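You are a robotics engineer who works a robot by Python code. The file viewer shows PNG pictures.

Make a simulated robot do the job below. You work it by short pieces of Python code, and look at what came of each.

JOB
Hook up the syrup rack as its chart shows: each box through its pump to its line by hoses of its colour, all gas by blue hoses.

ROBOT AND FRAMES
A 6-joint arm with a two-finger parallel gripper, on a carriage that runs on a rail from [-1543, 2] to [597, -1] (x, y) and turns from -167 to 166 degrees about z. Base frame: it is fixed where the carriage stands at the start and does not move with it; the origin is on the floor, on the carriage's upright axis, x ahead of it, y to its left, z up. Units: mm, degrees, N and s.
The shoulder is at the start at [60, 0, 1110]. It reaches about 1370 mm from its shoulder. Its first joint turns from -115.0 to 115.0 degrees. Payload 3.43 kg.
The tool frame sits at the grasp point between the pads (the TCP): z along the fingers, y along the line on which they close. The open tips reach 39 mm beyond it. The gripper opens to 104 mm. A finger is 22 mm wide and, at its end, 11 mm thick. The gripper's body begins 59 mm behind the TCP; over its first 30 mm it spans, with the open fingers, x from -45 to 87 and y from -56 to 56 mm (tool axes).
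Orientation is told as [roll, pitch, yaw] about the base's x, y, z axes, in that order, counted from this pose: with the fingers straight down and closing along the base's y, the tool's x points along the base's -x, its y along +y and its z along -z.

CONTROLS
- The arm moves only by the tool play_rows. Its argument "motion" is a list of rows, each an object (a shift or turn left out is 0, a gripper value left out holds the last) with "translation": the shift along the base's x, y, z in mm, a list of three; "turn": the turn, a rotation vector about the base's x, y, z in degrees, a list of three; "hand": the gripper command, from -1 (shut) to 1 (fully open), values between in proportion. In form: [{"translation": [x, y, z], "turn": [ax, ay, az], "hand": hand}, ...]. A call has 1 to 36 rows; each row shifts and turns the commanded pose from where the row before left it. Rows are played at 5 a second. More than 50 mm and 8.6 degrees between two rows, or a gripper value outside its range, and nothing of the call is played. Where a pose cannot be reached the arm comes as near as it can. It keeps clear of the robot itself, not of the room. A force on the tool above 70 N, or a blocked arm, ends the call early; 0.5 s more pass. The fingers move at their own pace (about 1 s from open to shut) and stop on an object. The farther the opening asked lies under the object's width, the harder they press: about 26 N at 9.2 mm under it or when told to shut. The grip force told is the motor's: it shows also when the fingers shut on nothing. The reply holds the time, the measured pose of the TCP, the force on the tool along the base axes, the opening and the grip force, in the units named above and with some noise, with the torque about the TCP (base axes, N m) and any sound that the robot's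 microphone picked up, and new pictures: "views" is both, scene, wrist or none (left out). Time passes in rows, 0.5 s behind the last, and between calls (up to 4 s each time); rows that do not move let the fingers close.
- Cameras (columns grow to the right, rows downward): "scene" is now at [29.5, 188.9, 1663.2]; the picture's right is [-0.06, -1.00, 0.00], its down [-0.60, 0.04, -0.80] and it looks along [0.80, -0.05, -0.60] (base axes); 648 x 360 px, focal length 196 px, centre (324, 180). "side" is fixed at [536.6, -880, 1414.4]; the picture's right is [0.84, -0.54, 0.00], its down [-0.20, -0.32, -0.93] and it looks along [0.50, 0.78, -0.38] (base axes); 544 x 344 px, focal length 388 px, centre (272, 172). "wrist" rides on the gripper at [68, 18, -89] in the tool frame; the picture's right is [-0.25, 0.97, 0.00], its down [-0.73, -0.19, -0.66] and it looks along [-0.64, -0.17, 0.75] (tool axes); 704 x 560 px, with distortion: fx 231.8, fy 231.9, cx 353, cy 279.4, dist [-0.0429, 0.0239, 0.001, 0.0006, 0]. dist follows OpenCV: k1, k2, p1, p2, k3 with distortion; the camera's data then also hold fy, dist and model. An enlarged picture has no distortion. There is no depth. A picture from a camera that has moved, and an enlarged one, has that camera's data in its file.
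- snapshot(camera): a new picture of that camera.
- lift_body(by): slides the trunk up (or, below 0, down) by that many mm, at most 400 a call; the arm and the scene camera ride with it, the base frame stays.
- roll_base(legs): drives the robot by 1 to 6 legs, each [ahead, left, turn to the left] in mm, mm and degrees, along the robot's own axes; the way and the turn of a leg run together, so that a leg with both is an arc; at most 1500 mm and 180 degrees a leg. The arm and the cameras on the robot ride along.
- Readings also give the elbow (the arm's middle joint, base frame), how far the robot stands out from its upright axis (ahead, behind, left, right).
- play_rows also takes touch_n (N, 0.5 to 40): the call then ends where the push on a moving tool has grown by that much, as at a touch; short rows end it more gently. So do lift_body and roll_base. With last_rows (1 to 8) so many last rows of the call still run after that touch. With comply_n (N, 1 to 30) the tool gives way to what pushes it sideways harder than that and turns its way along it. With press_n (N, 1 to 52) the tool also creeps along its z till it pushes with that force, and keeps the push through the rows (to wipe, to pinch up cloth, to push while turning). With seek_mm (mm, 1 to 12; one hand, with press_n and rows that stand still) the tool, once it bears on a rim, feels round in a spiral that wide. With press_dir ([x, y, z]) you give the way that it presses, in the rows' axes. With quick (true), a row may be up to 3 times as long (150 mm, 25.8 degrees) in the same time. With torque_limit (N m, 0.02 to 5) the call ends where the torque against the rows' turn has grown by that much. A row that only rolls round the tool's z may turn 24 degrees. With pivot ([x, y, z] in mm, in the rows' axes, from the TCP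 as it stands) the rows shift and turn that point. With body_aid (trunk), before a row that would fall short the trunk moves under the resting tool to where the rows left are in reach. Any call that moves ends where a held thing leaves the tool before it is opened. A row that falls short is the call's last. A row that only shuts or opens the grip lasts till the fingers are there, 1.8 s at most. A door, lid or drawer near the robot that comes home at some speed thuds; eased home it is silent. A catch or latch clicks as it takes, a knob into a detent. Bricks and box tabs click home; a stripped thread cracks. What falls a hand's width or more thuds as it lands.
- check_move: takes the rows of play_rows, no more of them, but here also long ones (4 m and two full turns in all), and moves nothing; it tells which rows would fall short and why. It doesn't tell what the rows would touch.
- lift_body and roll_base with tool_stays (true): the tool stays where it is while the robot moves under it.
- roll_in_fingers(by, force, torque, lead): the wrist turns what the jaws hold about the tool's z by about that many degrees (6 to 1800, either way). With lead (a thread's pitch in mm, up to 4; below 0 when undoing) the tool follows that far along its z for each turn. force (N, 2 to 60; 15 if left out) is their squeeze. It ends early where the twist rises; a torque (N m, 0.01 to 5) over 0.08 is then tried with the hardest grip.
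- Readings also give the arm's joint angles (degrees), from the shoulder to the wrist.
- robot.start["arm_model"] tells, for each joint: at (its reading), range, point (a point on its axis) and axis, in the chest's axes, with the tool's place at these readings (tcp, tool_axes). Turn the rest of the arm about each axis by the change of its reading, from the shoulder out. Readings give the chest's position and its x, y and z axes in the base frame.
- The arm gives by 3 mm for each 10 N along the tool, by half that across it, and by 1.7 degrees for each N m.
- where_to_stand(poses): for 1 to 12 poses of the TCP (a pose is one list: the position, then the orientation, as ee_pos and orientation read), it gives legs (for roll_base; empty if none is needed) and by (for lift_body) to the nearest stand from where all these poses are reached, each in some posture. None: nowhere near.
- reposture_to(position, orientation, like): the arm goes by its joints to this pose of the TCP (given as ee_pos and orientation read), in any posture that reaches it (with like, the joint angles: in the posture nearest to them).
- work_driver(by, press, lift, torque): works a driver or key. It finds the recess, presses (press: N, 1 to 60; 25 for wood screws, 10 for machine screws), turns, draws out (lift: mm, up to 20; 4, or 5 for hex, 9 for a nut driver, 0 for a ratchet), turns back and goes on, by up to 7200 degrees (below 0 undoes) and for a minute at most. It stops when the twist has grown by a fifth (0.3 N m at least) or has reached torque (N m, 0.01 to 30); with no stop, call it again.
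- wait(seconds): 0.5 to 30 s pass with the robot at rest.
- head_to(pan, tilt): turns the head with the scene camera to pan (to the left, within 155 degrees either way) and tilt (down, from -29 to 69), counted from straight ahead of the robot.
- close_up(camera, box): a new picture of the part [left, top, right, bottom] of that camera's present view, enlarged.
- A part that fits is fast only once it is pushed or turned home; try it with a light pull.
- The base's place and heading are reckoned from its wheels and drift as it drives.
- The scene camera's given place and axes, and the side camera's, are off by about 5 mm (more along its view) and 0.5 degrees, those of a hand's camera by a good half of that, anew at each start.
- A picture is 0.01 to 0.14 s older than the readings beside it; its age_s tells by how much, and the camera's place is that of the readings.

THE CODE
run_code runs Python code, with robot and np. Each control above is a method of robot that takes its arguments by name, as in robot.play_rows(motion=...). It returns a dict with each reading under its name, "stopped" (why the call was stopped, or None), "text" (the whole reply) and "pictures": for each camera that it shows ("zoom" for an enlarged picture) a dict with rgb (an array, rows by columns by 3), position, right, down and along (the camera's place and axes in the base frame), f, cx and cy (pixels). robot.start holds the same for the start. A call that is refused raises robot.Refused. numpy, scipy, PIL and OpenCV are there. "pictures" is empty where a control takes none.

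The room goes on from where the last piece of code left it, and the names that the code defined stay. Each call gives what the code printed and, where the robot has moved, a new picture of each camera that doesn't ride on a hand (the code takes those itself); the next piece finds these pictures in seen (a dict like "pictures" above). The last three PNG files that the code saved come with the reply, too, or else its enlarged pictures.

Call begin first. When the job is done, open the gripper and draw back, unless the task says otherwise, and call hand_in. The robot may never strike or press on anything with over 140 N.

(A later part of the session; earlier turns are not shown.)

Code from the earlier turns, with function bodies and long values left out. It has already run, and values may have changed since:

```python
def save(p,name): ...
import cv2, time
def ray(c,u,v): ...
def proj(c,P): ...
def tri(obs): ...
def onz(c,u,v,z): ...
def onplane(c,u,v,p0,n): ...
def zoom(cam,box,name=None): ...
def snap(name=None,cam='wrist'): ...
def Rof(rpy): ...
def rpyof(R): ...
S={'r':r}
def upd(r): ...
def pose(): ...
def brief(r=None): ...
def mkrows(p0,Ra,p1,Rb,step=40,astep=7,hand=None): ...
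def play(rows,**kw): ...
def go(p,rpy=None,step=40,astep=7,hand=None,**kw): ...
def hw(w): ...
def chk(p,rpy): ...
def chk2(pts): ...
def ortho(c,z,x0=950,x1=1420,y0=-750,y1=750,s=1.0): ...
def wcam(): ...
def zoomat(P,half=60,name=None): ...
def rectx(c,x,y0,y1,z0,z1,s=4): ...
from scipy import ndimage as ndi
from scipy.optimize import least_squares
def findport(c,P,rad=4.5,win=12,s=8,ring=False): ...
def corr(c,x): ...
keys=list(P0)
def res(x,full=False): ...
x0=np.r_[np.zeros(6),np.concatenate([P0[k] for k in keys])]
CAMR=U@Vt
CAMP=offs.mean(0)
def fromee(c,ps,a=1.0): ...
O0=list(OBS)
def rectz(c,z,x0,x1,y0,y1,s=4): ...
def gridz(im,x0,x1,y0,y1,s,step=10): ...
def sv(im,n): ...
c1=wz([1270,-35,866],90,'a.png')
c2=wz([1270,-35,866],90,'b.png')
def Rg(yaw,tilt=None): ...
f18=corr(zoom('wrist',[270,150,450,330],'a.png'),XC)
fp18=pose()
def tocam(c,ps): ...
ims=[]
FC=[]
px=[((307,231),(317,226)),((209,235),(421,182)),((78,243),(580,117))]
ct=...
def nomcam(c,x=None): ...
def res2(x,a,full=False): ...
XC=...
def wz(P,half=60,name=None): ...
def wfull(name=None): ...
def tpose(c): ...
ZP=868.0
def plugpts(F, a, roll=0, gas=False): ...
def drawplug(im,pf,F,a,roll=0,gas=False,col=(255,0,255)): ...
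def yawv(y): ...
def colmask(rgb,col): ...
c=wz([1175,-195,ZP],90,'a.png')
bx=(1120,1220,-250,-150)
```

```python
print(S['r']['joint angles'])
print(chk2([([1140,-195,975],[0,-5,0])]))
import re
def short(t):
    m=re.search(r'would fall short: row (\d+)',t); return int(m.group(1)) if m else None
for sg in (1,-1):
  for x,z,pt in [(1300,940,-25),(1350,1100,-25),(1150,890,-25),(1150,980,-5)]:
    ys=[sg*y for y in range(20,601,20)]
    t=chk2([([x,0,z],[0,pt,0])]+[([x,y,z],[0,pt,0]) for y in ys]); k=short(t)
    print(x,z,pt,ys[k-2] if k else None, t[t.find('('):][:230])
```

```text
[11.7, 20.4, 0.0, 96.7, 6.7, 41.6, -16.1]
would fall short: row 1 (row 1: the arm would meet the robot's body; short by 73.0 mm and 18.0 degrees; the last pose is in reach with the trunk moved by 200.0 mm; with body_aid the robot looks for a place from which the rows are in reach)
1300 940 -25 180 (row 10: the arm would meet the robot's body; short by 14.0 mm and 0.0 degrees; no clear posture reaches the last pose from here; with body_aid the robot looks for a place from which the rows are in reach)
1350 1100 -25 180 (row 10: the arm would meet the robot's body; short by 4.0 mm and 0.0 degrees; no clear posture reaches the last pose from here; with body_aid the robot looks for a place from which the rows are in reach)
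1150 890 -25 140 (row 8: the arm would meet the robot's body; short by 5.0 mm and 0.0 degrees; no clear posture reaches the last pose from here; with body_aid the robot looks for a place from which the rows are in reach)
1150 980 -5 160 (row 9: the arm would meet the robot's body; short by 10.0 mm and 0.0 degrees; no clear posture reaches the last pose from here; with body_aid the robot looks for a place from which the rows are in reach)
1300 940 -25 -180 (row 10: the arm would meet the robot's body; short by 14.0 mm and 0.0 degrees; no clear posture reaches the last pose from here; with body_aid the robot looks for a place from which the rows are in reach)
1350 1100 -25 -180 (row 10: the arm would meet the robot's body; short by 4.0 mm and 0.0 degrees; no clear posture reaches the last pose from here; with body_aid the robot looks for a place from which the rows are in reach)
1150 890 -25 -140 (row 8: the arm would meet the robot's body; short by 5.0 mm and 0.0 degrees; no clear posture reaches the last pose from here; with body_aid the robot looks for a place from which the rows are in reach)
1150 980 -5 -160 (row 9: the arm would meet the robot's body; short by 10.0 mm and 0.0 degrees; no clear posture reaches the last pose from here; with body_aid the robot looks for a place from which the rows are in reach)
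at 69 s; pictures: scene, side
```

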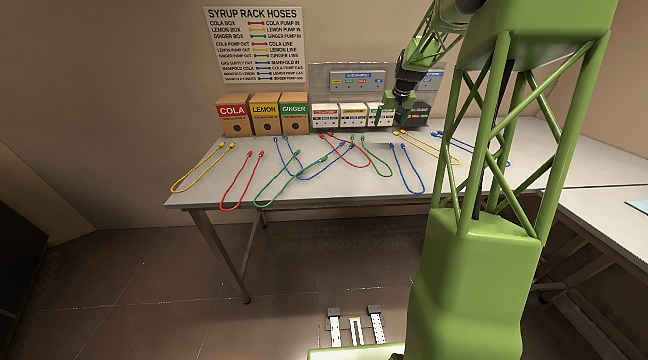

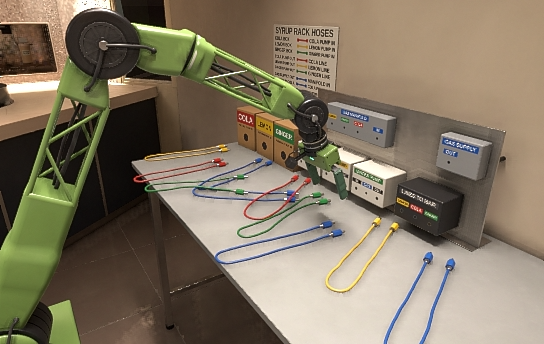

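```python
def play(rows,**kw):
    for i in range(0,len(rows),36):
        r=upd(robot.play_rows(motion=rows[i:i+36],**kw))
        if 'out of reach' in r['text']:
            t=r['text']; j=t.find('out of reach'); print('SHORT:',t[j:j+220].split('\n')[0]); raise RuntimeError('short')
        if r['stopped']: 
            print('STOPPED:',r['stopped'][:110]); break
    return r
r=go([1180,0,1100],Rg(0,5))
for a,b in [(554,-400),(554,0),(400,-400),(300,-300)]:
    print(a,b,robot.where_to_stand(poses=[[1300,a,940,0,-25,0],[1300,b,940,0,-25,0]])['text'].replace('\n',' '))
def probe():
    out=[]
    for x,z,pt in [(1300,940,-25),(1150,890,-25)]:
        ys=list(range(20,701,20))
        t=chk2([([x,0,z],[0,pt,0])]+[([x,y,z],[0,pt,0]) for y in ys]); k=short(t); out.append((ys[k-2] if k else None,t[t.find('('):][:50]))
    return out
for by in (100,100,100,100,100,100):
    r=upd(robot.lift_body(by=by,tool_stays=True)); print(r['chest position'],r['joint angles'],probe())
```

```text
554 -400 legs: [[150.0, -0.6, 0.0], [0.0, 0.0, -30.0]] by: 200.0
554 0 legs: [[0.0, 0.0, 15.0]] by: 300.0
400 -400 legs: None by: None
300 -300 legs: [] by: 200.0
[349.4, -0.4, 830.4] [0.0, 23.0, 0.0, 89.9, -0.1, 62.5, 0.5] [(180, "(row 10: the arm would meet the robot's body; shor"), (140, "(row 8: the arm would meet the robot's body; short")]
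[349.6, -0.7, 931.9] [0.0, 26.2, 0.0, 97.7, -0.1, 51.4, 0.5] [(320, "(row 17: the arm would meet the robot's body; shor"), (260, "(row 14: the arm would meet the robot's body; shor")]
[349.7, 0.3, 1028.6] [0.0, 30.7, 0.0, 103.5, -0.1, 41.1, 0.5] [(320, "(row 17: the arm would meet the robot's body; shor"), (260, "(row 14: the arm would meet the robot's body; shor")]
[349.7, -0.4, 1132.7] [0.0, 36.5, 0.0, 107.8, -0.1, 31.0, 0.5] [(320, "(row 17: the arm would meet the robot's body; shor"), (260, "(row 14: the arm would meet the robot's body; shor")]
[349.0, -0.0, 1231.0] [0.0, 43.2, 0.0, 110.1, -0.2, 22.1, 0.6] [(320, "(row 17: the arm would meet the robot's body; shor"), (260, "(row 14: the arm would meet the robot's body; shor")]
[348.4, -0.1, 1330.6] [0.0, 50.6, 0.0, 110.7, -0.2, 14.0, 0.6] [(320, "(row 17: the arm would meet the robot's body; shor"), (260, "(row 14: the arm would meet the robot's body; shor")]
at 83 s; pictures: scene, side
```

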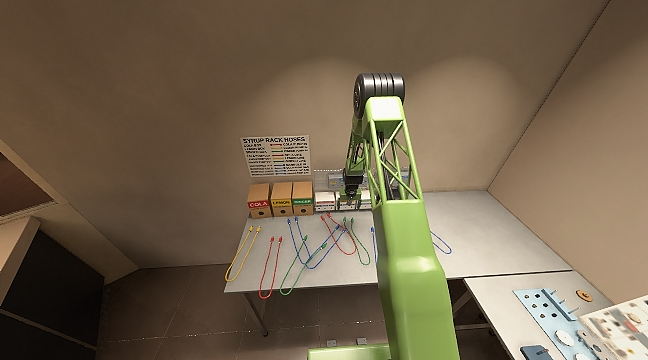

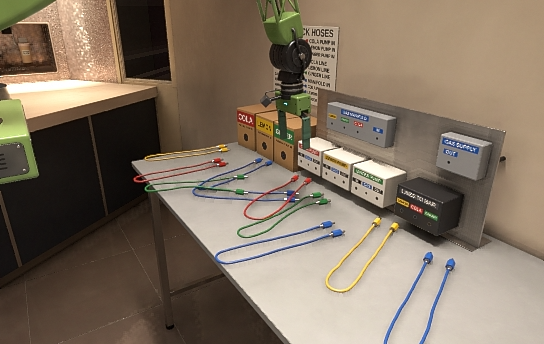

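```python
r=upd(robot.lift_body(by=-400,tool_stays=True))
r=upd(robot.roll_base(legs=[[-80,0,0]],tool_stays=True)); print(r['robot x, y, heading'],r['chest position'],r['joint angles']); brief()
def azim(p,R):
    b=S['r']['robot x, y, heading']; h=np.radians(b[2]); sh=np.array([b[0]+60*np.cos(h),b[1]+60*np.sin(h)])
    w=np.array(p)-R[:,2]*214; d=w[:2]-sh
    return np.degrees(np.arctan2(d[1],d[0]))-b[2]
def turn(deg):
    r=upd(robot.roll_base(legs=[[0,0,float(deg)]],tool_stays=True)); print('turned',r['robot x, y, heading'],r['joint angles'][0],r['stopped']); return r
turn(-8); brief()
r=go([1220,-155,990],Rg(0,15)); r=upd(robot.wait(seconds=0.5))
c=wz([1338,-155,925],130); print([findport(c,[1338.3,y,918.5],rad) for y,rad in((-115,4.7),(-157,3.6),(-199,4.7))])
r=go([1220,-335,990],Rg(0,15)); r=upd(robot.wait(seconds=0.5))
c=wz([1338,-335,925],130); sv(rectx(c,1338.3,-430,-250,890,1000,5),'a.png')
r=go([1270,-390,1140],Rg(0,15)); r=upd(robot.wait(seconds=0.5)); print(r['joint angles'])
g1=wz([1388,-400,1080],130); sv(rectx(g1,1388,-490,-310,1040,1150,5),'b.png')
wfull('c.png');
```

```text
[265.0, -0.6, 0.2] [268.1, -0.3, 930.7] [0.0, 32.3, 0.0, 86.1, -0.1, 56.9, 0.5]
pos [1180.8   -0.3 1098.5] rpy [ 0.  -4.7 -0.5] F [-0.3 -0.3  0. ] w 103.5 g 0.0 stop None []
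turned [270.4, 2.5, -8.0] -8.6 None
pos [1181.5    1.3 1099.3] rpy [-0.1 -4.7 -0.5] F [-0.2 -0.1  0.3] w 103.5 g 0.1 stop None []
[(array([1338.3 , -114.81,  918.96]), array([444.4 , 245.01]), np.float64(4.812176661332247)), (array([1338.3 , -157.19,  918.73]), array([338.18, 265.25]), np.float64(3.6753606346758163)), (array([1338.3 , -199.59,  918.6 ]), array([237.7, 284.6]), np.float64(4.798721791124029))]
[15.2, 43.0, 0.0, 60.0, 6.6, 63.2, -25.6]
at 99 s; pictures: scene, side, a.png, b.png, c.png
```

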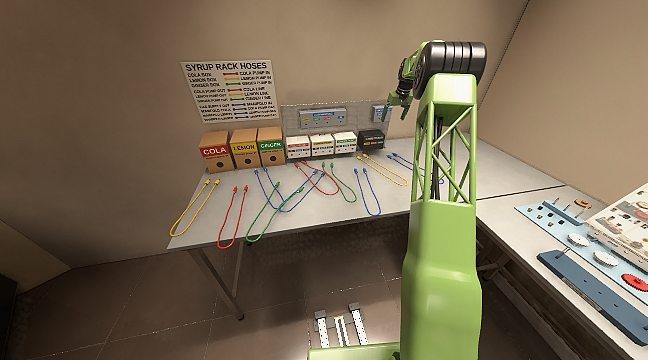

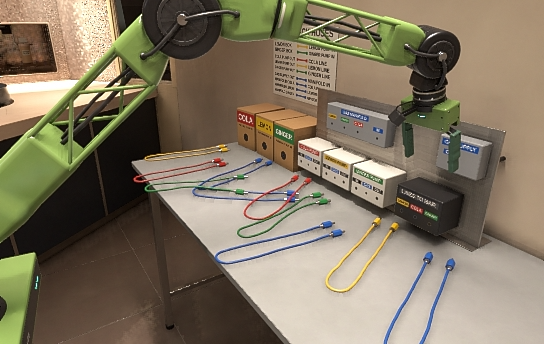

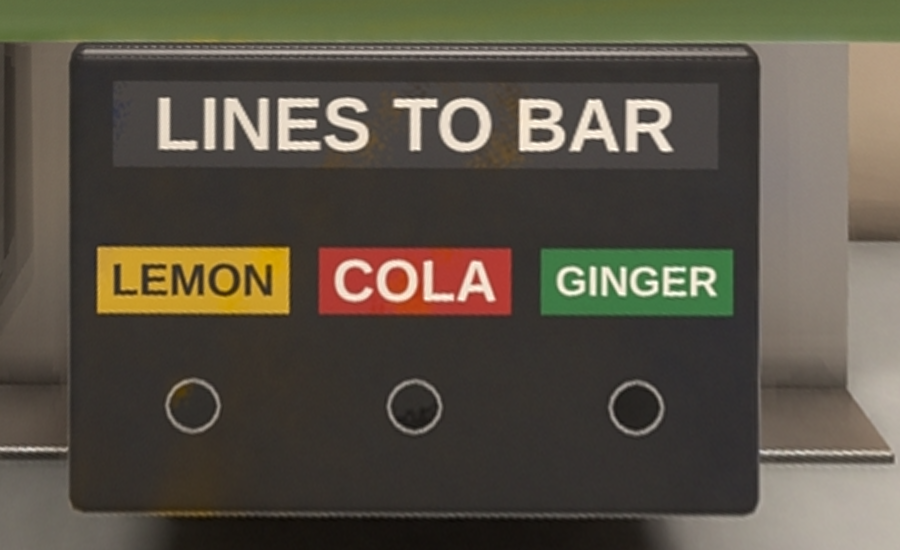

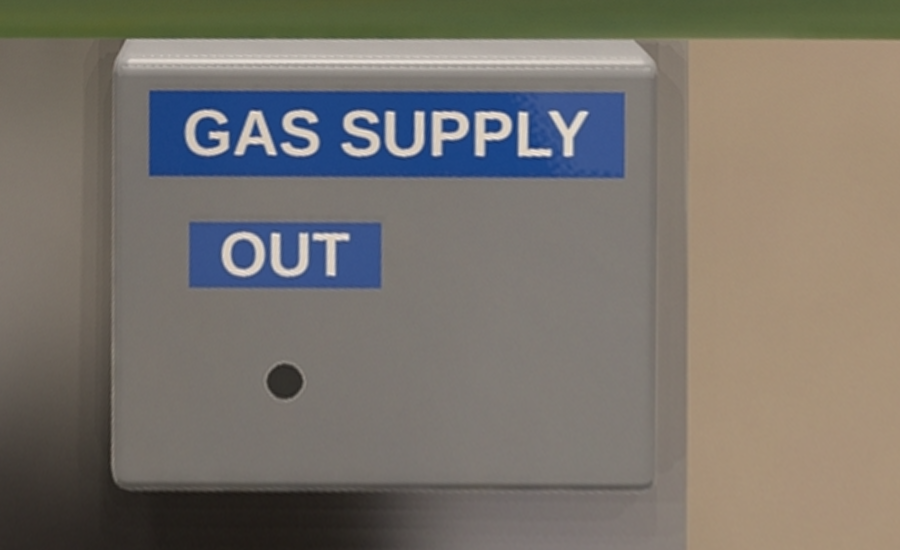

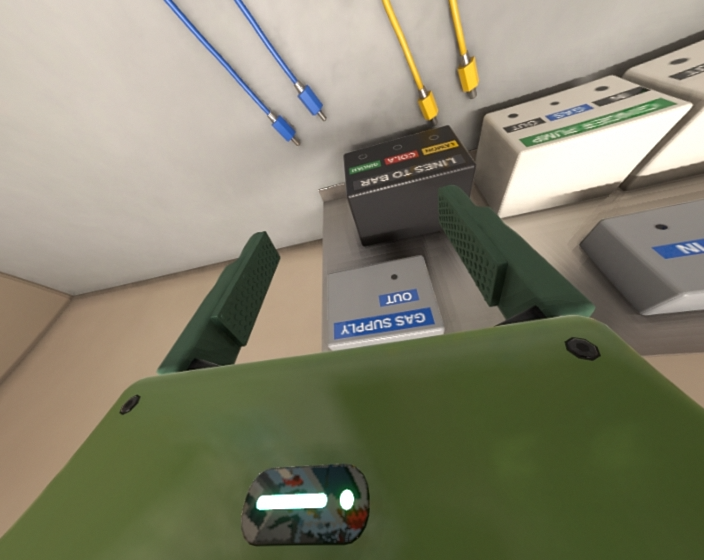

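```python
PORT={'colaIN':[1338,167,918.6],'colaGAS':[1338,125,918.6],'colaOUT':[1338,83,918.6],'lemIN':[1338,25.7,918.6],'lemGAS':[1338,-16.5,918.6],'lemOUT':[1338,-58.8,918.6],
'ginIN':[1338,-114.8,918.6],'ginGAS':[1338,-157.2,918.6],'ginOUT':[1338,-199.6,918.6],'lemLINE':[1338,-288.6,918.6],'colaLINE':[1338,-332.8,918.6],'ginLINE':[1338,-377.2,918.6],'supply':[1388,-367,1073.8]}
ZP=868.5
def fitplug(c,col,C0,yaw0,z=None,freez=False,thr=0.35,roll=0,pitch=0,freeroll=False):
    z=ZP if z is None else z
    m=ndi.gaussian_filter(colmask(c['rgb'],col),0.8)>thr
    u,v=proj(c,[C0[0],C0[1],z]); pxmm=c['f']/np.dot(np.array([C0[0],C0[1],z])-c['position'],c['along'])
    k=int(pxmm*8.5)|1; core=cv2.morphologyEx(m.astype(np.uint8),cv2.MORPH_OPEN,cv2.getStructuringElement(cv2.MORPH_ELLIPSE,(k,k)))
    lab,n=ndi.label(core); cs=np.array(ndi.center_of_mass(core,lab,range(1,n+1))); i=np.argmin(np.hypot(cs[:,0]-v,cs[:,1]-u))
    k2=int(pxmm*9)|1; reg=cv2.dilate((lab==i+1).astype(np.uint8),cv2.getStructuringElement(cv2.MORPH_ELLIPSE,(k2,k2)))>0
    l2,n2=ndi.label(m&reg); j=np.bincount(l2[lab==i+1]).argmax(); ys,xs=np.nonzero(l2==j); pts=cv2.convexHull(np.stack([xs,ys],1).astype(np.float32))[:,0]
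    th=np.radians(np.arange(0,360,5)); D=np.stack([np.cos(th),np.sin(th)],1); h=(pts@D.T).max(0)+0.3
    Cc=onz(c,cs[i,1],cs[i,0],z)
    def axis(x): return yawv(x[2])*np.cos(np.radians(x[5]))+np.array([0,0,np.sin(np.radians(x[5]))])
    def f(x):
        a=axis(x); mp=plugpts(np.array([x[0],x[1],x[3]])+13*a,a,x[4]); q=proj(c,np.vstack([mp['front'],mp['back']]))
        return np.r_[((q@D.T).max(0)-h)/pxmm,(x[3]-z)*(0.01 if freez else 10),(x[4]-roll)*(0.003 if freeroll else 10),(x[5]-pitch)*(0.01 if freez else 10)]
    best=min([least_squares(f,[Cc[0],Cc[1],yaw0,z,rr,pitch],loss='soft_l1',f_scale=0.2) for rr in ([0,20,40] if freeroll else [roll])],key=lambda s:s.cost); x=best.x
    return dict(C=np.array([x[0],x[1],x[3]]),yaw=x[2],a=axis(x),roll=x[4],pitch=x[5],err=np.abs(f(x)[:-3]).mean(),col=col)
def showfit(c,fits,name,crop=None):
    im=c['rgb'].copy()
    for F in fits: drawplug(im,lambda P:proj(c,P),F['C']+13*F['a'],F['a'],F['roll'],F['col']=='b')
    sv(np.ascontiguousarray(im[::-1,::-1]),name)
def look(C,yaw,col,tilt=15,h=55,back=0,name='a.png',w=34,half=80,**kw):
    R=Rg(yaw,tilt); p=np.array([C[0],C[1],ZP])-yawv(yaw)*(2+back)-R[:,2]*19+[0,0,h]
    go(p,R,hand=hw(w)); upd(robot.wait(seconds=0.5))
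    c=wz([C[0],C[1],ZP],half); F=fitplug(c,col,C,yaw,**kw); showfit(c,[F],name); F['c']=c
    print('plug',F['C'],'yaw %.1f pitch %.1f roll %.1f err %.2f'%(F['yaw'],F['pitch'],F['roll'],F['err'])); return F
r=go([1170,-170,1000],Rg(0,15))
F=look([1175,-169],-8,'b',h=40,back=10)
F2=fitplug(F['c'],'b',F['C'],F['yaw'],freez=True,freeroll=True); print(F2)
```

```text
plug [1176.32 -168.43  868.49] yaw -10.5 pitch -0.0 roll -0.0 err 0.89
{'C': array([1185.34, -171.32,  856.38]), 'yaw': np.float64(-9.22594391003578), 'a': array([ 0.96, -0.16,  0.23]), 'roll': np.float64(-3.2507007897285436), 'pitch': np.float64(13.023710949026384), 'err': np.float64(0.3507888951573192), 'col': 'b'}
at 102 s; pictures: scene, side, a.png
```

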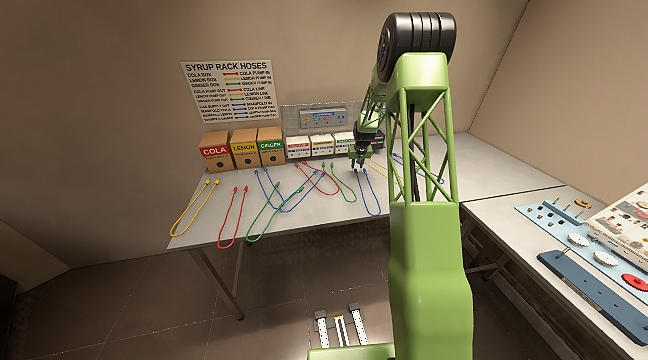

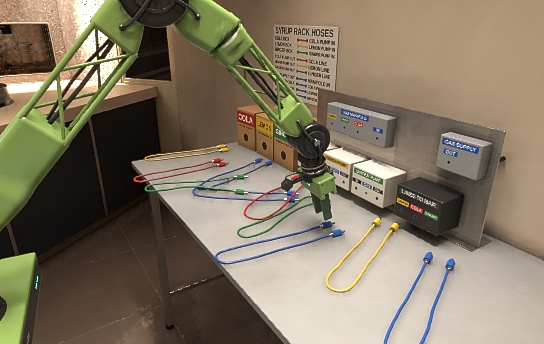

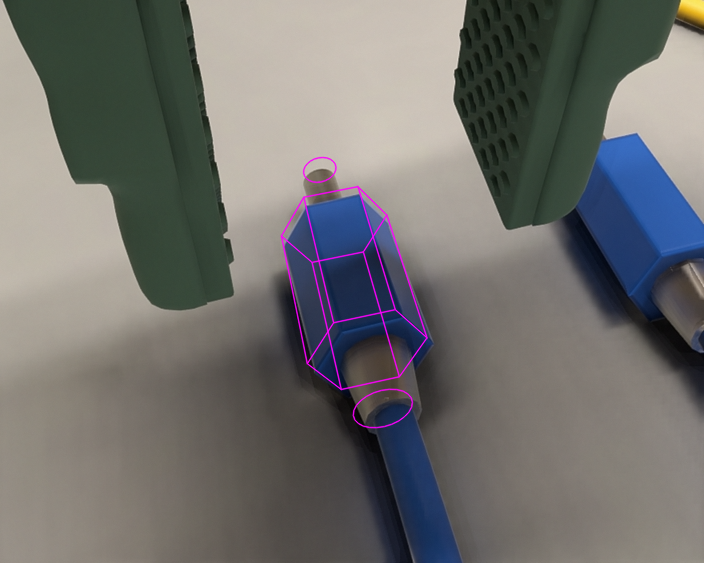

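```python
THR={'b':0.4,'r':0.55,'y':0.45,'g':0.7}
def fitplug(c,col,C0,yaw0,z=None,freez=False,thr=None,roll=0,pitch=0,freeroll=False):
    z=ZP if z is None else z; thr=thr or THR[col]
    m=ndi.gaussian_filter(colmask(c['rgb'],col),0.8)>thr
    P0_=np.array([C0[0],C0[1],z]); u,v=proj(c,P0_); pxmm=c['f']/np.dot(P0_-c['position'],c['along'])
    k=int(pxmm*9.5)|1; core=cv2.morphologyEx(m.astype(np.uint8),cv2.MORPH_OPEN,cv2.getStructuringElement(cv2.MORPH_ELLIPSE,(k,k)))
    lab,n=ndi.label(core); cs=np.array(ndi.center_of_mass(core,lab,range(1,n+1))); i=np.argmin(np.hypot(cs[:,0]-v,cs[:,1]-u))
    k2=int(pxmm*9)|1; reg=cv2.dilate((lab==i+1).astype(np.uint8),cv2.getStructuringElement(cv2.MORPH_ELLIPSE,(k2,k2)))>0
    k3=max(1,int(pxmm*0.8))|1; m=cv2.morphologyEx(m.astype(np.uint8),cv2.MORPH_OPEN,np.ones((k3,k3),np.uint8))>0
    l2,n2=ndi.label(m&reg); j=np.bincount(l2[lab==i+1]).argmax(); ys,xs=np.nonzero(l2==j); pts=cv2.convexHull(np.stack([xs,ys],1).astype(np.float32))[:,0]
    th=np.radians(np.arange(0,360,5)); D=np.stack([np.cos(th),np.sin(th)],1); h=(pts@D.T).max(0)+0.3
    Cc=onz(c,cs[i,1],cs[i,0],z)
    bd=proj(c,Cc-10*yawv(yaw0))-proj(c,Cc); bd/=np.linalg.norm(bd); W=(D@bd<np.cos(np.radians(62))).astype(float)
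    def axis(x): return yawv(x[2])*np.cos(np.radians(x[5]))+np.array([0,0,np.sin(np.radians(x[5]))])
    def f(x):
        a=axis(x); mp=plugpts(np.array([x[0],x[1],x[3]])+13*a,a,x[4]); q=proj(c,np.vstack([mp['front'],mp['back']]))
        return np.r_[W*((q@D.T).max(0)-h)/pxmm,(x[3]-z)*(0.03 if freez else 10),(x[4]-roll)*(0.003 if freeroll else 10),(x[5]-pitch)*(0.03 if freez else 10)]
    best=min([least_squares(f,[Cc[0],Cc[1],yaw0,z,rr,pitch],loss='soft_l1',f_scale=0.2) for rr in ([0,20,40] if freeroll else [roll])],key=lambda s:s.cost); x=best.x
    return dict(C=np.array([x[0],x[1],x[3]]),yaw=x[2],a=axis(x),roll=x[4],pitch=x[5],err=np.abs(f(x)[:-3]).sum()/W.sum(),col=col)
c=F['c']; F=fitplug(c,'b',F['C'],F['yaw']); F['c']=c; print({k:v for k,v in F.items() if k!='c'}); print(fitplug(c,'b',F['C'],F['yaw'],freez=True,freeroll=True)); showfit(c,[F],'a.png')
def fine(p,R,tol=0.5):
    # small move relative to present reading
    return go(p,R,step=10)
def grasp(F,tilt=15,w=32,s=-15,name='b.png',touch=True,dz=0):
    R=Rg(F['yaw'],tilt); G=F['C']+yawv(F['yaw'])*(13+s); tl=np.radians(tilt)
    zt=860.5+23.2*np.cos(tl)+ (2.3 if tilt<20 else 3.8)+(F['C'][2]-ZP)+dz   # TCP height at table touch, w=18
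    def tcp(z): return G-R[:,2]*((z-G[2])/np.cos(tl))
    p=tcp(zt+1); 
    go(p+[0,0,25],R,step=15,hand=hw(w))
    r=go(p+[0,0,5],R,step=5,touch_n=6)
    if r['stopped']: brief(); return False
    play([{'hand':hw(24)}])
    if touch:
        r=play([{'translation':[0,0,-0.7]}]*12,touch_n=3); print('touch z',r['ee_pos'][2],'exp',zt+1.1,r['wrist_force'])
    else: go(p,R,step=3)
    r=play([{'hand':-1},{'hand':-1}]); brief()
    S['gp']=pose(); S['F']=F; p,R=pose(); S['Ft']=R.T@(F['C']+13*F['a']-p); S['Ft'][1]=0; S['at']=R.T@F['a']
    print('front in tool',S['Ft'],S['at']); return True
def inhand(name='b.png',half=55,draw=True):
    p,R=pose(); c=wz(p+R@(S['Ft']-6*S['at']),half); ct=nomcam(c); im=c['rgb'].copy()
    if draw: drawplug(im,lambda P:proj(c,P),tpose(c)[0]+tpose(c)[1]@S['Ft'],tpose(c)[1]@S['at'],0 if S['r']['grip_width']>15.3 else 30,S['F']['col']=='b')
    sv(np.ascontiguousarray(im[::-1,::-1]),name); return c
if grasp(F):
    inhand('b.png',draw=False)
    r=play([{'translation':[0,0,8]}]*5); brief(); ch=inhand('c.png')
```

```text
{'C': array([1174.23, -168.28,  868.5 ]), 'yaw': np.float64(-9.432747473262353), 'a': array([ 0.99, -0.16, -0.  ]), 'roll': np.float64(0.0002874124525325087), 'pitch': np.float64(-0.002003164644456029), 'err': np.float64(0.33192712792157647), 'col': 'b'}
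{'C': array([1179.66, -169.72,  863.12]), 'yaw': np.float64(-10.528581127097295), 'a': array([ 0.98, -0.18, -0.04]), 'roll': np.float64(-1.3308645630987463), 'pitch': np.float64(-2.3080558822641866), 'err': np.float64(0.09320569724416174), 'col': 'b'}
STOPPED: stopped in row 8: the force on the tool changed by as much as was asked; the commanded pose now lies on the ro
touch z 886.4 exp 886.3047937566348 [-0.2, 0.3, -0.9]
pos [1167.1 -165.9  886.4] rpy [ -0.1 -14.9  -9.7] F [0.6 0.2 0.2] w 18.5 g 26.1 stop None []
front in tool [-15.13   0.    22.56] [-0.97  0.01  0.26]
pos [1167.1 -166.7  926.9] rpy [ -0.1 -14.9  -9.7] F [-0.7  0.4  0.1] w 18.5 g 26.1 stop None []
at 110 s; pictures: scene, side, a.png, b.png, c.png
```

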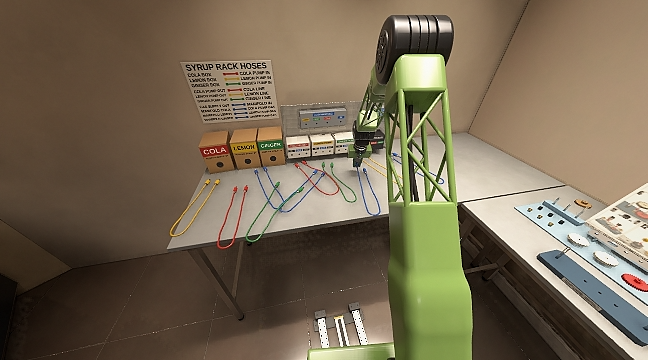

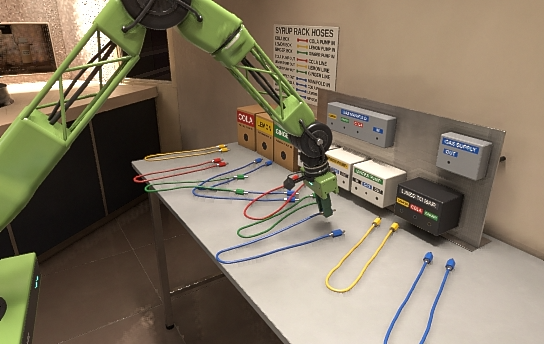

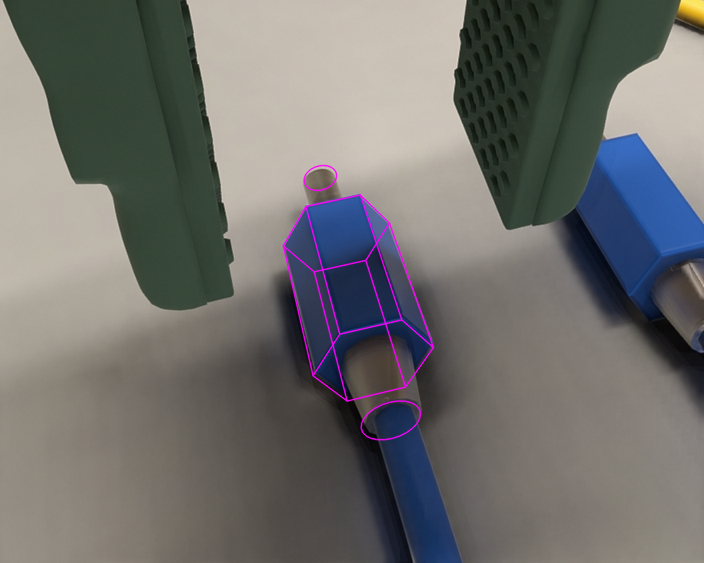

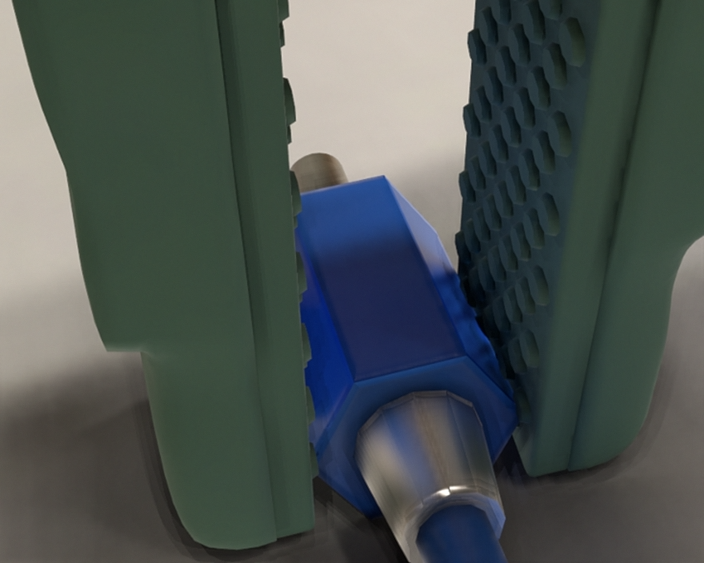

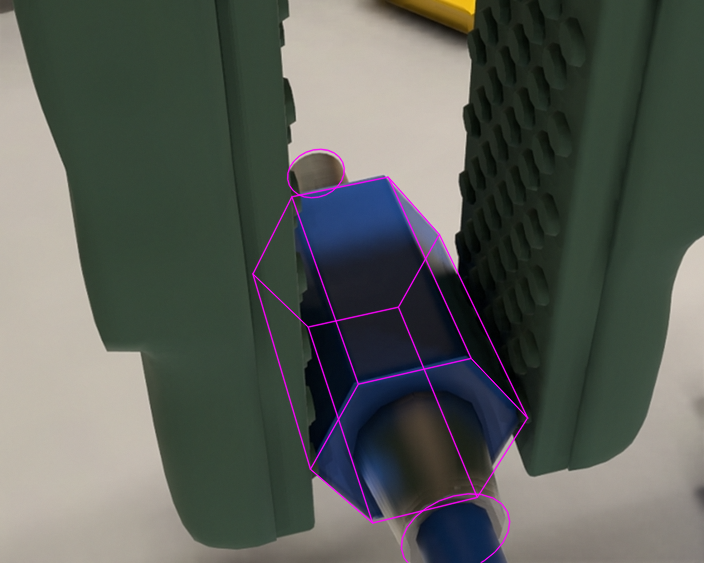

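```python
_pp=plugpts
def plugpts(F,a,roll=0,gas=False):
    a=np.array(a,float); a/=np.linalg.norm(a); l=np.cross([0,0,1.],a); l/=np.linalg.norm(l); u=np.cross(a,l)
    def ring(s,r,n,ph=0): 
        t=np.radians(ph+np.arange(n)*360/n); return F+a*s+r*(np.outer(np.cos(t),l)+np.outer(np.sin(t),u))
    rn=3 if gas else 4
    return dict(front=ring(0,8.95,6,roll),back=ring(-25.7,8.95,6,roll),tip=ring(13.6,rn-0.2,24),base=ring(0,rn,24),fer=ring(-36,4.2,24))
def Rins():
    # tool rotation that puts the held plug's axis along +x with level fingers
    at=S['at']; tl=np.degrees(np.arctan2(at[2],-at[0])); return Rg(0,tl)
def tcpfor(port,gap,R=None):
    R=Rins() if R is None else R
    return np.array(port,float)-np.array([14+gap,0,0])-R@S['Ft']
def findring(c,P,rad=5.15,win=12,s=8):
    x,y,z=P; im=rectx(c,x,y-win,y+win,z-win,z+win,s); g=im.astype(np.float32).mean(2)
    n=int((rad+1.5)*s); yy,xx=np.mgrid[-n:n+1,-n:n+1]; rr=np.hypot(xx,yy)/s
    k=np.exp(-((rr-rad)/0.3)**2); k2=np.exp(-((rr-rad+0.9)/0.3)**2)+np.exp(-((rr-rad-0.9)/0.3)**2); k=k/k.sum()-k2/k2.sum()
    g=np.minimum(g,np.percentile(g,98)); o=cv2.filter2D(g,-1,k.astype(np.float32)); cy,cx=np.unravel_index(o.argmax(),o.shape)
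    Q=np.array([x,y+win-cx/s,z+win-cy/s]); return Q,proj(c,Q),o.max()
def seeport(key,name='a.png',half=55,ring=None):
    P=np.array(PORT[key],float); gas=S['F']['col']=='b'
    p,R=pose(); c=wz((P+p+R@S['Ft'])/2,half)
    ring=('LINE' in key or 'box' in key) if ring is None else ring
    d=findring(c,P) if ring else findport(c,P,3.6 if gas else 4.7)
    pt,Rt=tpose(c); Fw=pt+Rt@S['Ft']; aw=Rt@S['at']; tip=Fw+14*aw
    im=c['rgb'].copy(); drawplug(im,lambda X:proj(c,X),Fw,aw,0 if S['r']['grip_width']>17.2 else 30,gas)
    if d is not None:
        t=np.radians(np.arange(0,360,10)); rad=3.6 if gas else 4.7
        q=proj(c,d[0]+rad*np.stack([0*t,np.cos(t),np.sin(t)],1)); cv2.polylines(im,[np.round(q*16).astype(np.int32)],True,(0,255,255),1,cv2.LINE_AA,4)
        print('port',d[0],'q %.2f'%d[2],'tip',tip,'port-tip',d[0]-tip,'axis',aw)
    else: print('port not found; tip',tip)
    sv(np.ascontiguousarray(im[::-1,::-1]),name); S['c']=c
    return (d[0] if d is not None else None),tip
S['at'][1]=0
key='ginGAS'
r=go(tcpfor(PORT[key],45),Rins(),step=25); brief()
r=go(tcpfor(PORT[key],18),Rins(),step=15); upd(robot.wait(seconds=0.5)); brief()
Q,tip=seeport(key)
def sidez(P,name='b.png',half=45):
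    u,v=proj(seen['side'],P); return zoom('side',[u-half,v-half*0.63,u+half,v+half*0.63],name)
sidez(tip);
```

```text
pos [1261.  -157.3  935.5] rpy [ -0.3 -14.9  -0.1] F [-0.9 -0.4 -0.4] w 18.5 g 26.9 stop None []
pos [1283.6 -156.7  935.8] rpy [  0.3 -14.9   0.5] F [ 1.  -0.2 -0.9] w 18.5 g 26.3 stop None []
port [1338.   -158.75  917.43] q 2.50 tip [1318.58 -157.15  917.84] port-tip [19.42 -1.6  -0.41] axis [ 1.    0.01 -0.  ]
at 113 s; pictures: scene, side, a.png, b.png
```

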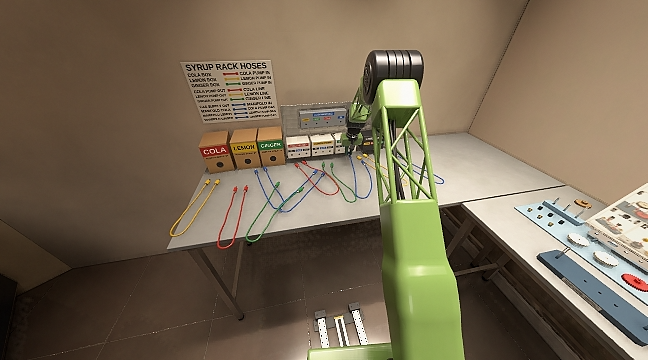

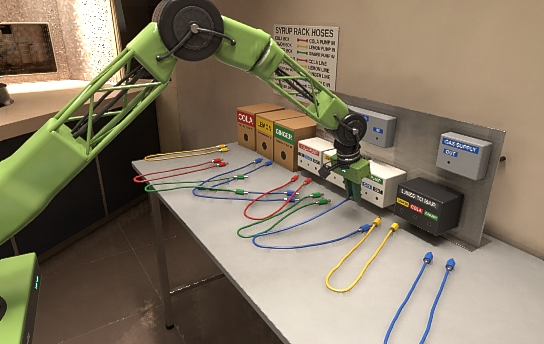

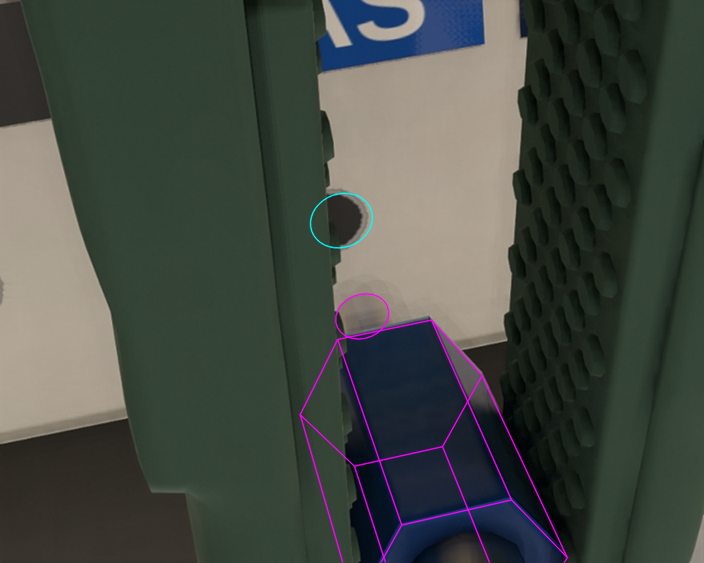

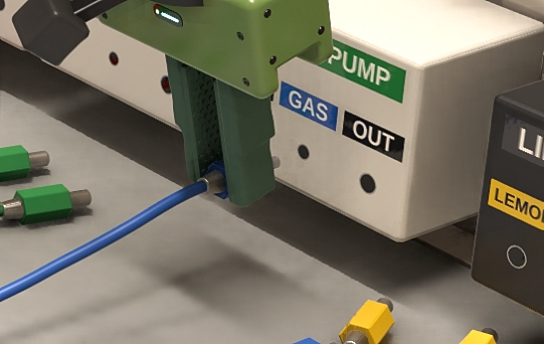

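```python
def findhalf(c,P,kind,win=11,s=10,span=80):
    x,y,z=P; im=rectx(c,x,y-win,y+win,z-win,z+win,s); g=im.astype(np.float32).mean(2)
    rad={'gas':3.6,'syr':4.7,'ring':5.15}[kind]
    n=int((rad+1.6)*s); yy,xx=np.mgrid[-n:n+1,-n:n+1]; rr=np.hypot(xx,yy)/s; an=np.degrees(np.arctan2(-yy,xx)); A=(an>-span+15)&(an<span+15)
    e=lambda r0,w: np.exp(-((rr-r0)/w)**2)*A/(np.exp(-((rr-r0)/w)**2)*A).sum()
    k=e(rad,0.3)-0.5*e(rad-0.9,0.3)-0.5*e(rad+0.9,0.3) if kind=='ring' else e(rad+0.45,0.35)-e(rad-0.45,0.35)
    o=cv2.filter2D(g,-1,k.astype(np.float32)); m=int(5.5*s); o[:m]=o[-m:]=-99; o[:,:m]=-99;o[:,-m:]=-99
    cy,cx=np.unravel_index(o.argmax(),o.shape)
    Q=np.array([x,y+win-cx/s,z+win-cy/s]); return Q,proj(c,Q),o.max()
def kindof(key): return 'ring' if ('LINE' in key or 'box' in key) else ('gas' if (key.endswith('GAS') or key.startswith('man') or key=='supply') else 'syr')
def seeport(key,name='a.png',half=55,P=None):
    P=np.array(PORT[key] if P is None else P,float); gas=S['F']['col']=='b'
    p,R=pose(); c=wz(0.25*P+0.75*(p+R@S['Ft']),half)
    d=findhalf(c,P,kindof(key))
    pt,Rt=tpose(c); Fw=pt+Rt@S['Ft']; aw=Rt@S['at']; tip=Fw+14*aw
    im=c['rgb'].copy(); drawplug(im,lambda X:proj(c,X),Fw,aw,0 if S['r']['grip_width']>17.2 else 30,gas)
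    t=np.radians(np.arange(0,360,10)); rad=(3.6 if gas else 4.7)+1.3
    q=proj(c,d[0]+rad*np.stack([0*t,np.cos(t),np.sin(t)],1)); cv2.polylines(im,[np.round(q*16).astype(np.int32)],True,(0,255,255),1,cv2.LINE_AA,4)
    print('port',d[0],'q %.1f'%d[2],'tip',tip,'port-tip',d[0]-tip,'axis',aw)
    if name: sv(np.ascontiguousarray(im[::-1,::-1]),name)
    S['c']=c; return d[0],tip
def rel(d,n=1,**kw): return play([{'translation':(np.array(d,float)/n).tolist()}]*n,**kw)
Q,tip=seeport(key)
d=Q-tip; rel([d[0]-8,d[1],d[2]],2); upd(robot.wait(seconds=0.5)); brief()
Q,tip=seeport(key,'b.png')
```

```text
port [1338.  -157.5  917.6] q 72.4 tip [1318.58 -157.15  917.84] port-tip [19.42 -0.35 -0.24] axis [ 1.    0.01 -0.  ]
pos [1294.8 -157.1  937.2] rpy [  0.3 -14.9   0.5] F [ 0.  -0.6  0.7] w 18.5 g 25.7 stop None []
port [1338.  -156.6  917.8] q 62.9 tip [1329.01 -156.79  918.75] port-tip [ 8.99  0.19 -0.95] axis [1.   0.01 0.  ]
at 114 s; pictures: scene, side, a.png, b.png
```

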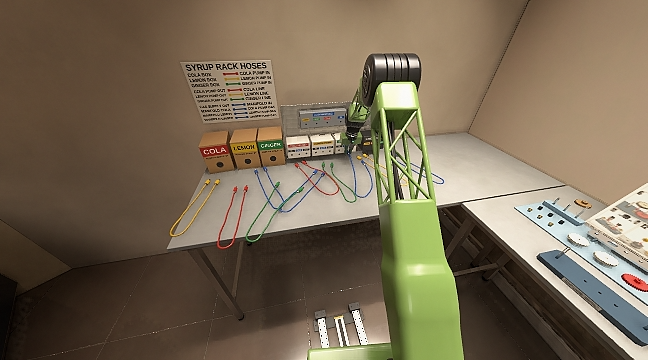

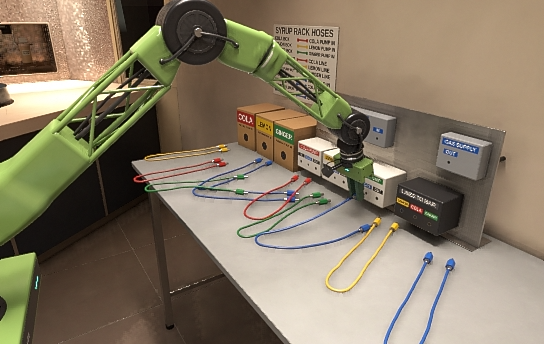

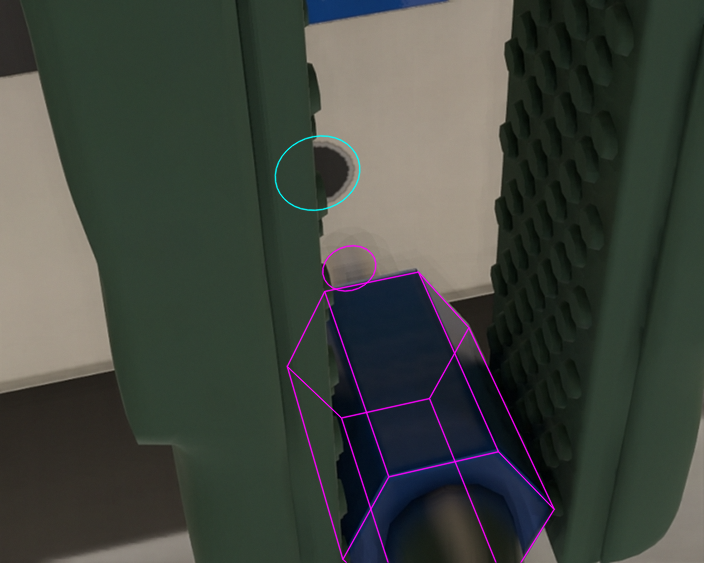

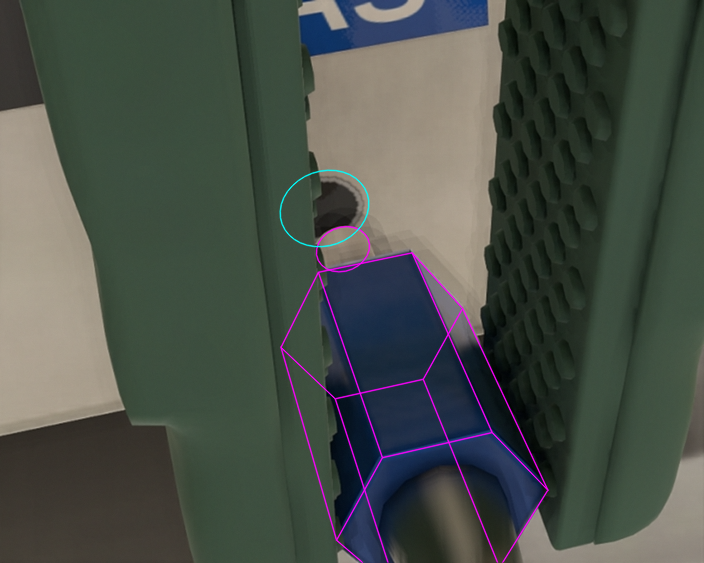

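```python
rel([0,0.1,-0.6]); x_start=pose()[0][0]
r=rel([26,0,0],26,touch_n=4); print(r['text']); print('went',r['ee_pos'][0]-x_start)
inhand('a.png',draw=True); sidez(tip);
```

```text
STOPPED: stopped in row 11: the force on the tool changed by as much as was asked; the commanded pose now lies on the r
clock: 116.9
ee_pos: [1303.5, -155.8, 937.4]
orientation: [0.3, -15.0, 0.5]
wrist_force: [-0.6, 0.2, 1.8]
moment: [0.03, -0.07, 0.01]
grip_width: 18.5
grasp_force: 25.9
joint angles: [1.3, 46.3, 0.0, 79.4, 4.3, 39.6, -12.6]
elbow: [852.5, -92.7, 1376.5]
joints allow a turn about the tool's z of: [180.0, -160.0]
trunk travel left (down, up): [-547.0, 443.0]
robot x, y, heading: [270.4, 2.5, -8.0]
stands out: [1075.0, 2042.0, 394.0, 416.0]
chest position: [268.3, -0.3, 930.7]
chest axes: [[0.9903, -0.1392, 0.0001], [0.1392, 0.9903, 0.0], [-0.0001, 0.0, 1.0]]
head pan, tilt: [-3.7, 37.1]
stopped in row 11: the force on the tool changed by as much as was asked; the commanded pose now lies on the row's line, as far along as the tool got
went 8.099999999999909
at 117 s; pictures: scene, side, a.png, b.png
```

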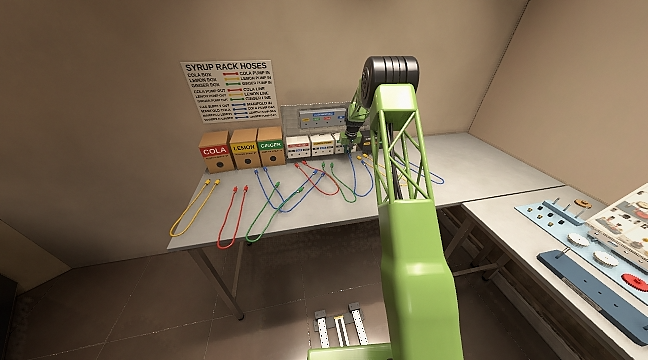

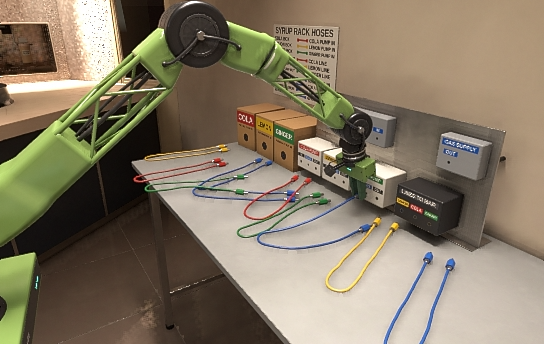

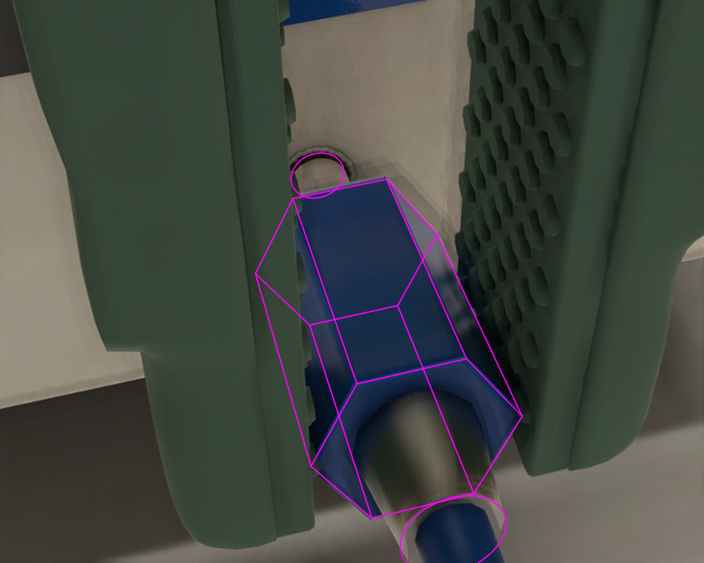

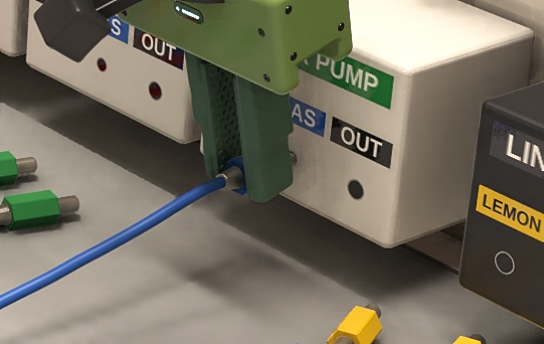

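```python
p_a=pose()[0]
r=upd(robot.play_rows(motion=[{}]*10,press_n=14,press_dir=[1,0,0],seek_mm=2)); print(r['text']); print('went',pose()[0]-p_a)
inhand('a.png',draw=True); sidez(tip);
```

```text
clock: 121.4
ee_pos: [1315.9, -157.0, 939.9]
orientation: [0.1, -11.2, -0.1]
wrist_force: [-1.8, 0.6, -0.9]
mean force: [-7.41, 0.39, 1.57]
moment: [0.01, -0.05, 0.03]
grip_width: 18.5
grasp_force: 26.0
joint angles: [0.9, 48.1, 0.0, 74.6, 2.5, 46.3, -10.5]
elbow: [864.8, -92.4, 1358.1]
joints allow a turn about the tool's z of: [180.0, -160.0]
the tool went since the first touch: [11.9, 0.5, 2.4]
trunk travel left (down, up): [-547.0, 443.0]
robot x, y, heading: [270.6, 2.5, -8.0]
stands out: [1091.0, 2042.0, 394.0, 416.0]
chest position: [268.5, -0.3, 930.7]
chest axes: [[0.9903, -0.1391, 0.0], [0.1391, 0.9903, 0.0], [0.0, 0.0, 1.0]]
head pan, tilt: [-3.7, 37.1]
heard: snap
stopped in row 10: it sank and bears again, or is held from two sides; the commanded pose is now the measured one
went [12.4 -1.2  2.5]
at 121 s; pictures: scene, side, a.png, b.png
```

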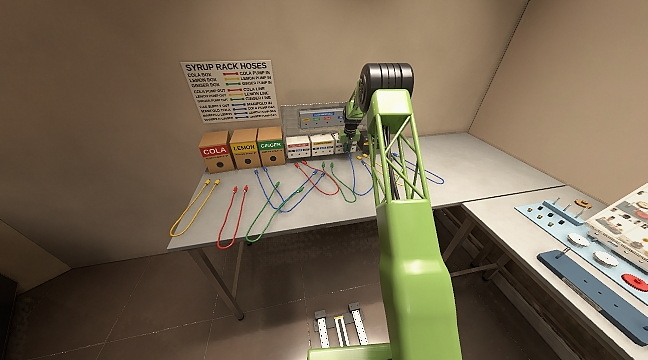

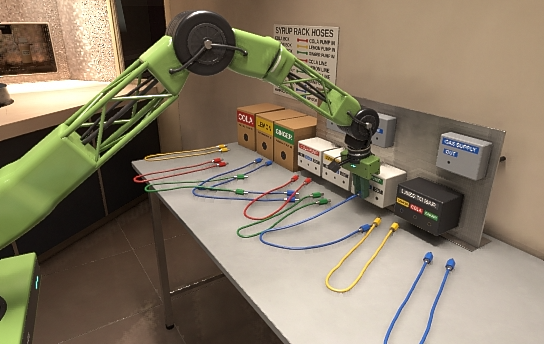

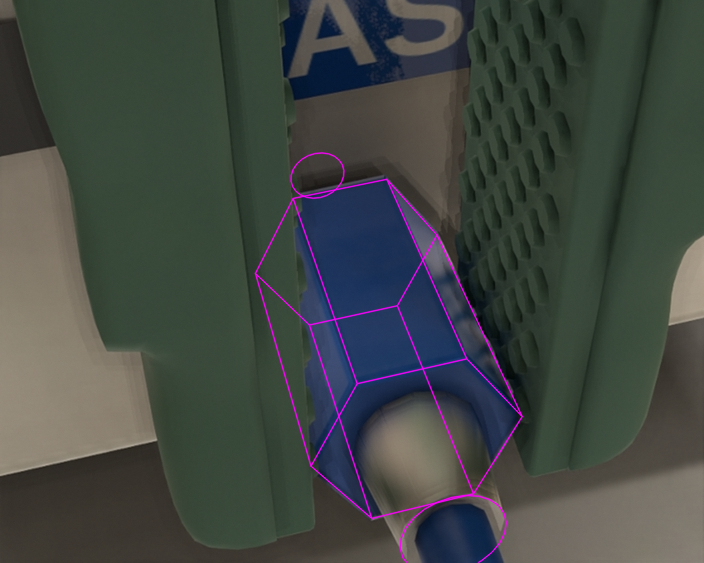

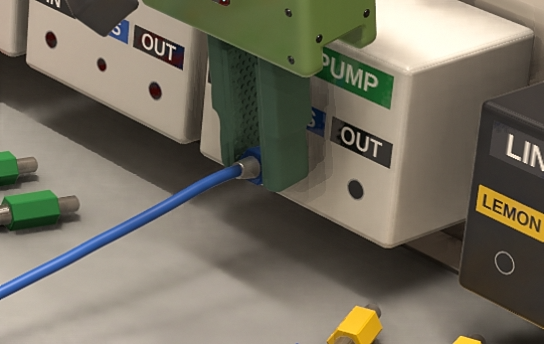

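```python
print({k:v for k,v in S['r'].items() if k in('heard',)})
def brief(r=None):
    r=r or S['r']
    print('pos',np.array(r['ee_pos']),'rpy',np.array(r['orientation']),'F',np.array(r['wrist_force']),'w',r['grip_width'],'g',r['grasp_force'],'heard',r.get('heard'))
p_a=pose()[0]
r=rel([-5,0,0],10,touch_n=6); brief(); print('pulled',pose()[0]-p_a)
r=play([{'hand':hw(26)}]); brief()
p,R=pose(); r=go(p+[-12,0,35],R,step=8); brief()
c=wz(PORT[key],55); sv(np.ascontiguousarray(c['rgb'][::-1,::-1]),'a.png'); sidez(PORT[key],half=25);
```

```text
{'heard': 'snap'}
STOPPED: stopped in row 5: the force on the tool changed by as much as was asked; the commanded pose now lies on the ro
pos [1315.7 -157.1  939.7] rpy [  0.2 -11.6  -0.1] F [0.4 0.3 0.4] w 18.5 g 26.4 heard None
pulled [-0.2 -0.1 -0.2]
pos [1314.5 -156.3  940.2] rpy [  0.4 -11.1  -0.1] F [0.6 1.2 0.5] w 25.8 g 0.1 heard None
pos [1302.3 -155.5  975.4] rpy [  0.3 -11.1  -0.1] F [0.7 0.2 1. ] w 25.8 g 0.1 heard None
at 125 s; pictures: scene, side, a.png, b.png
```

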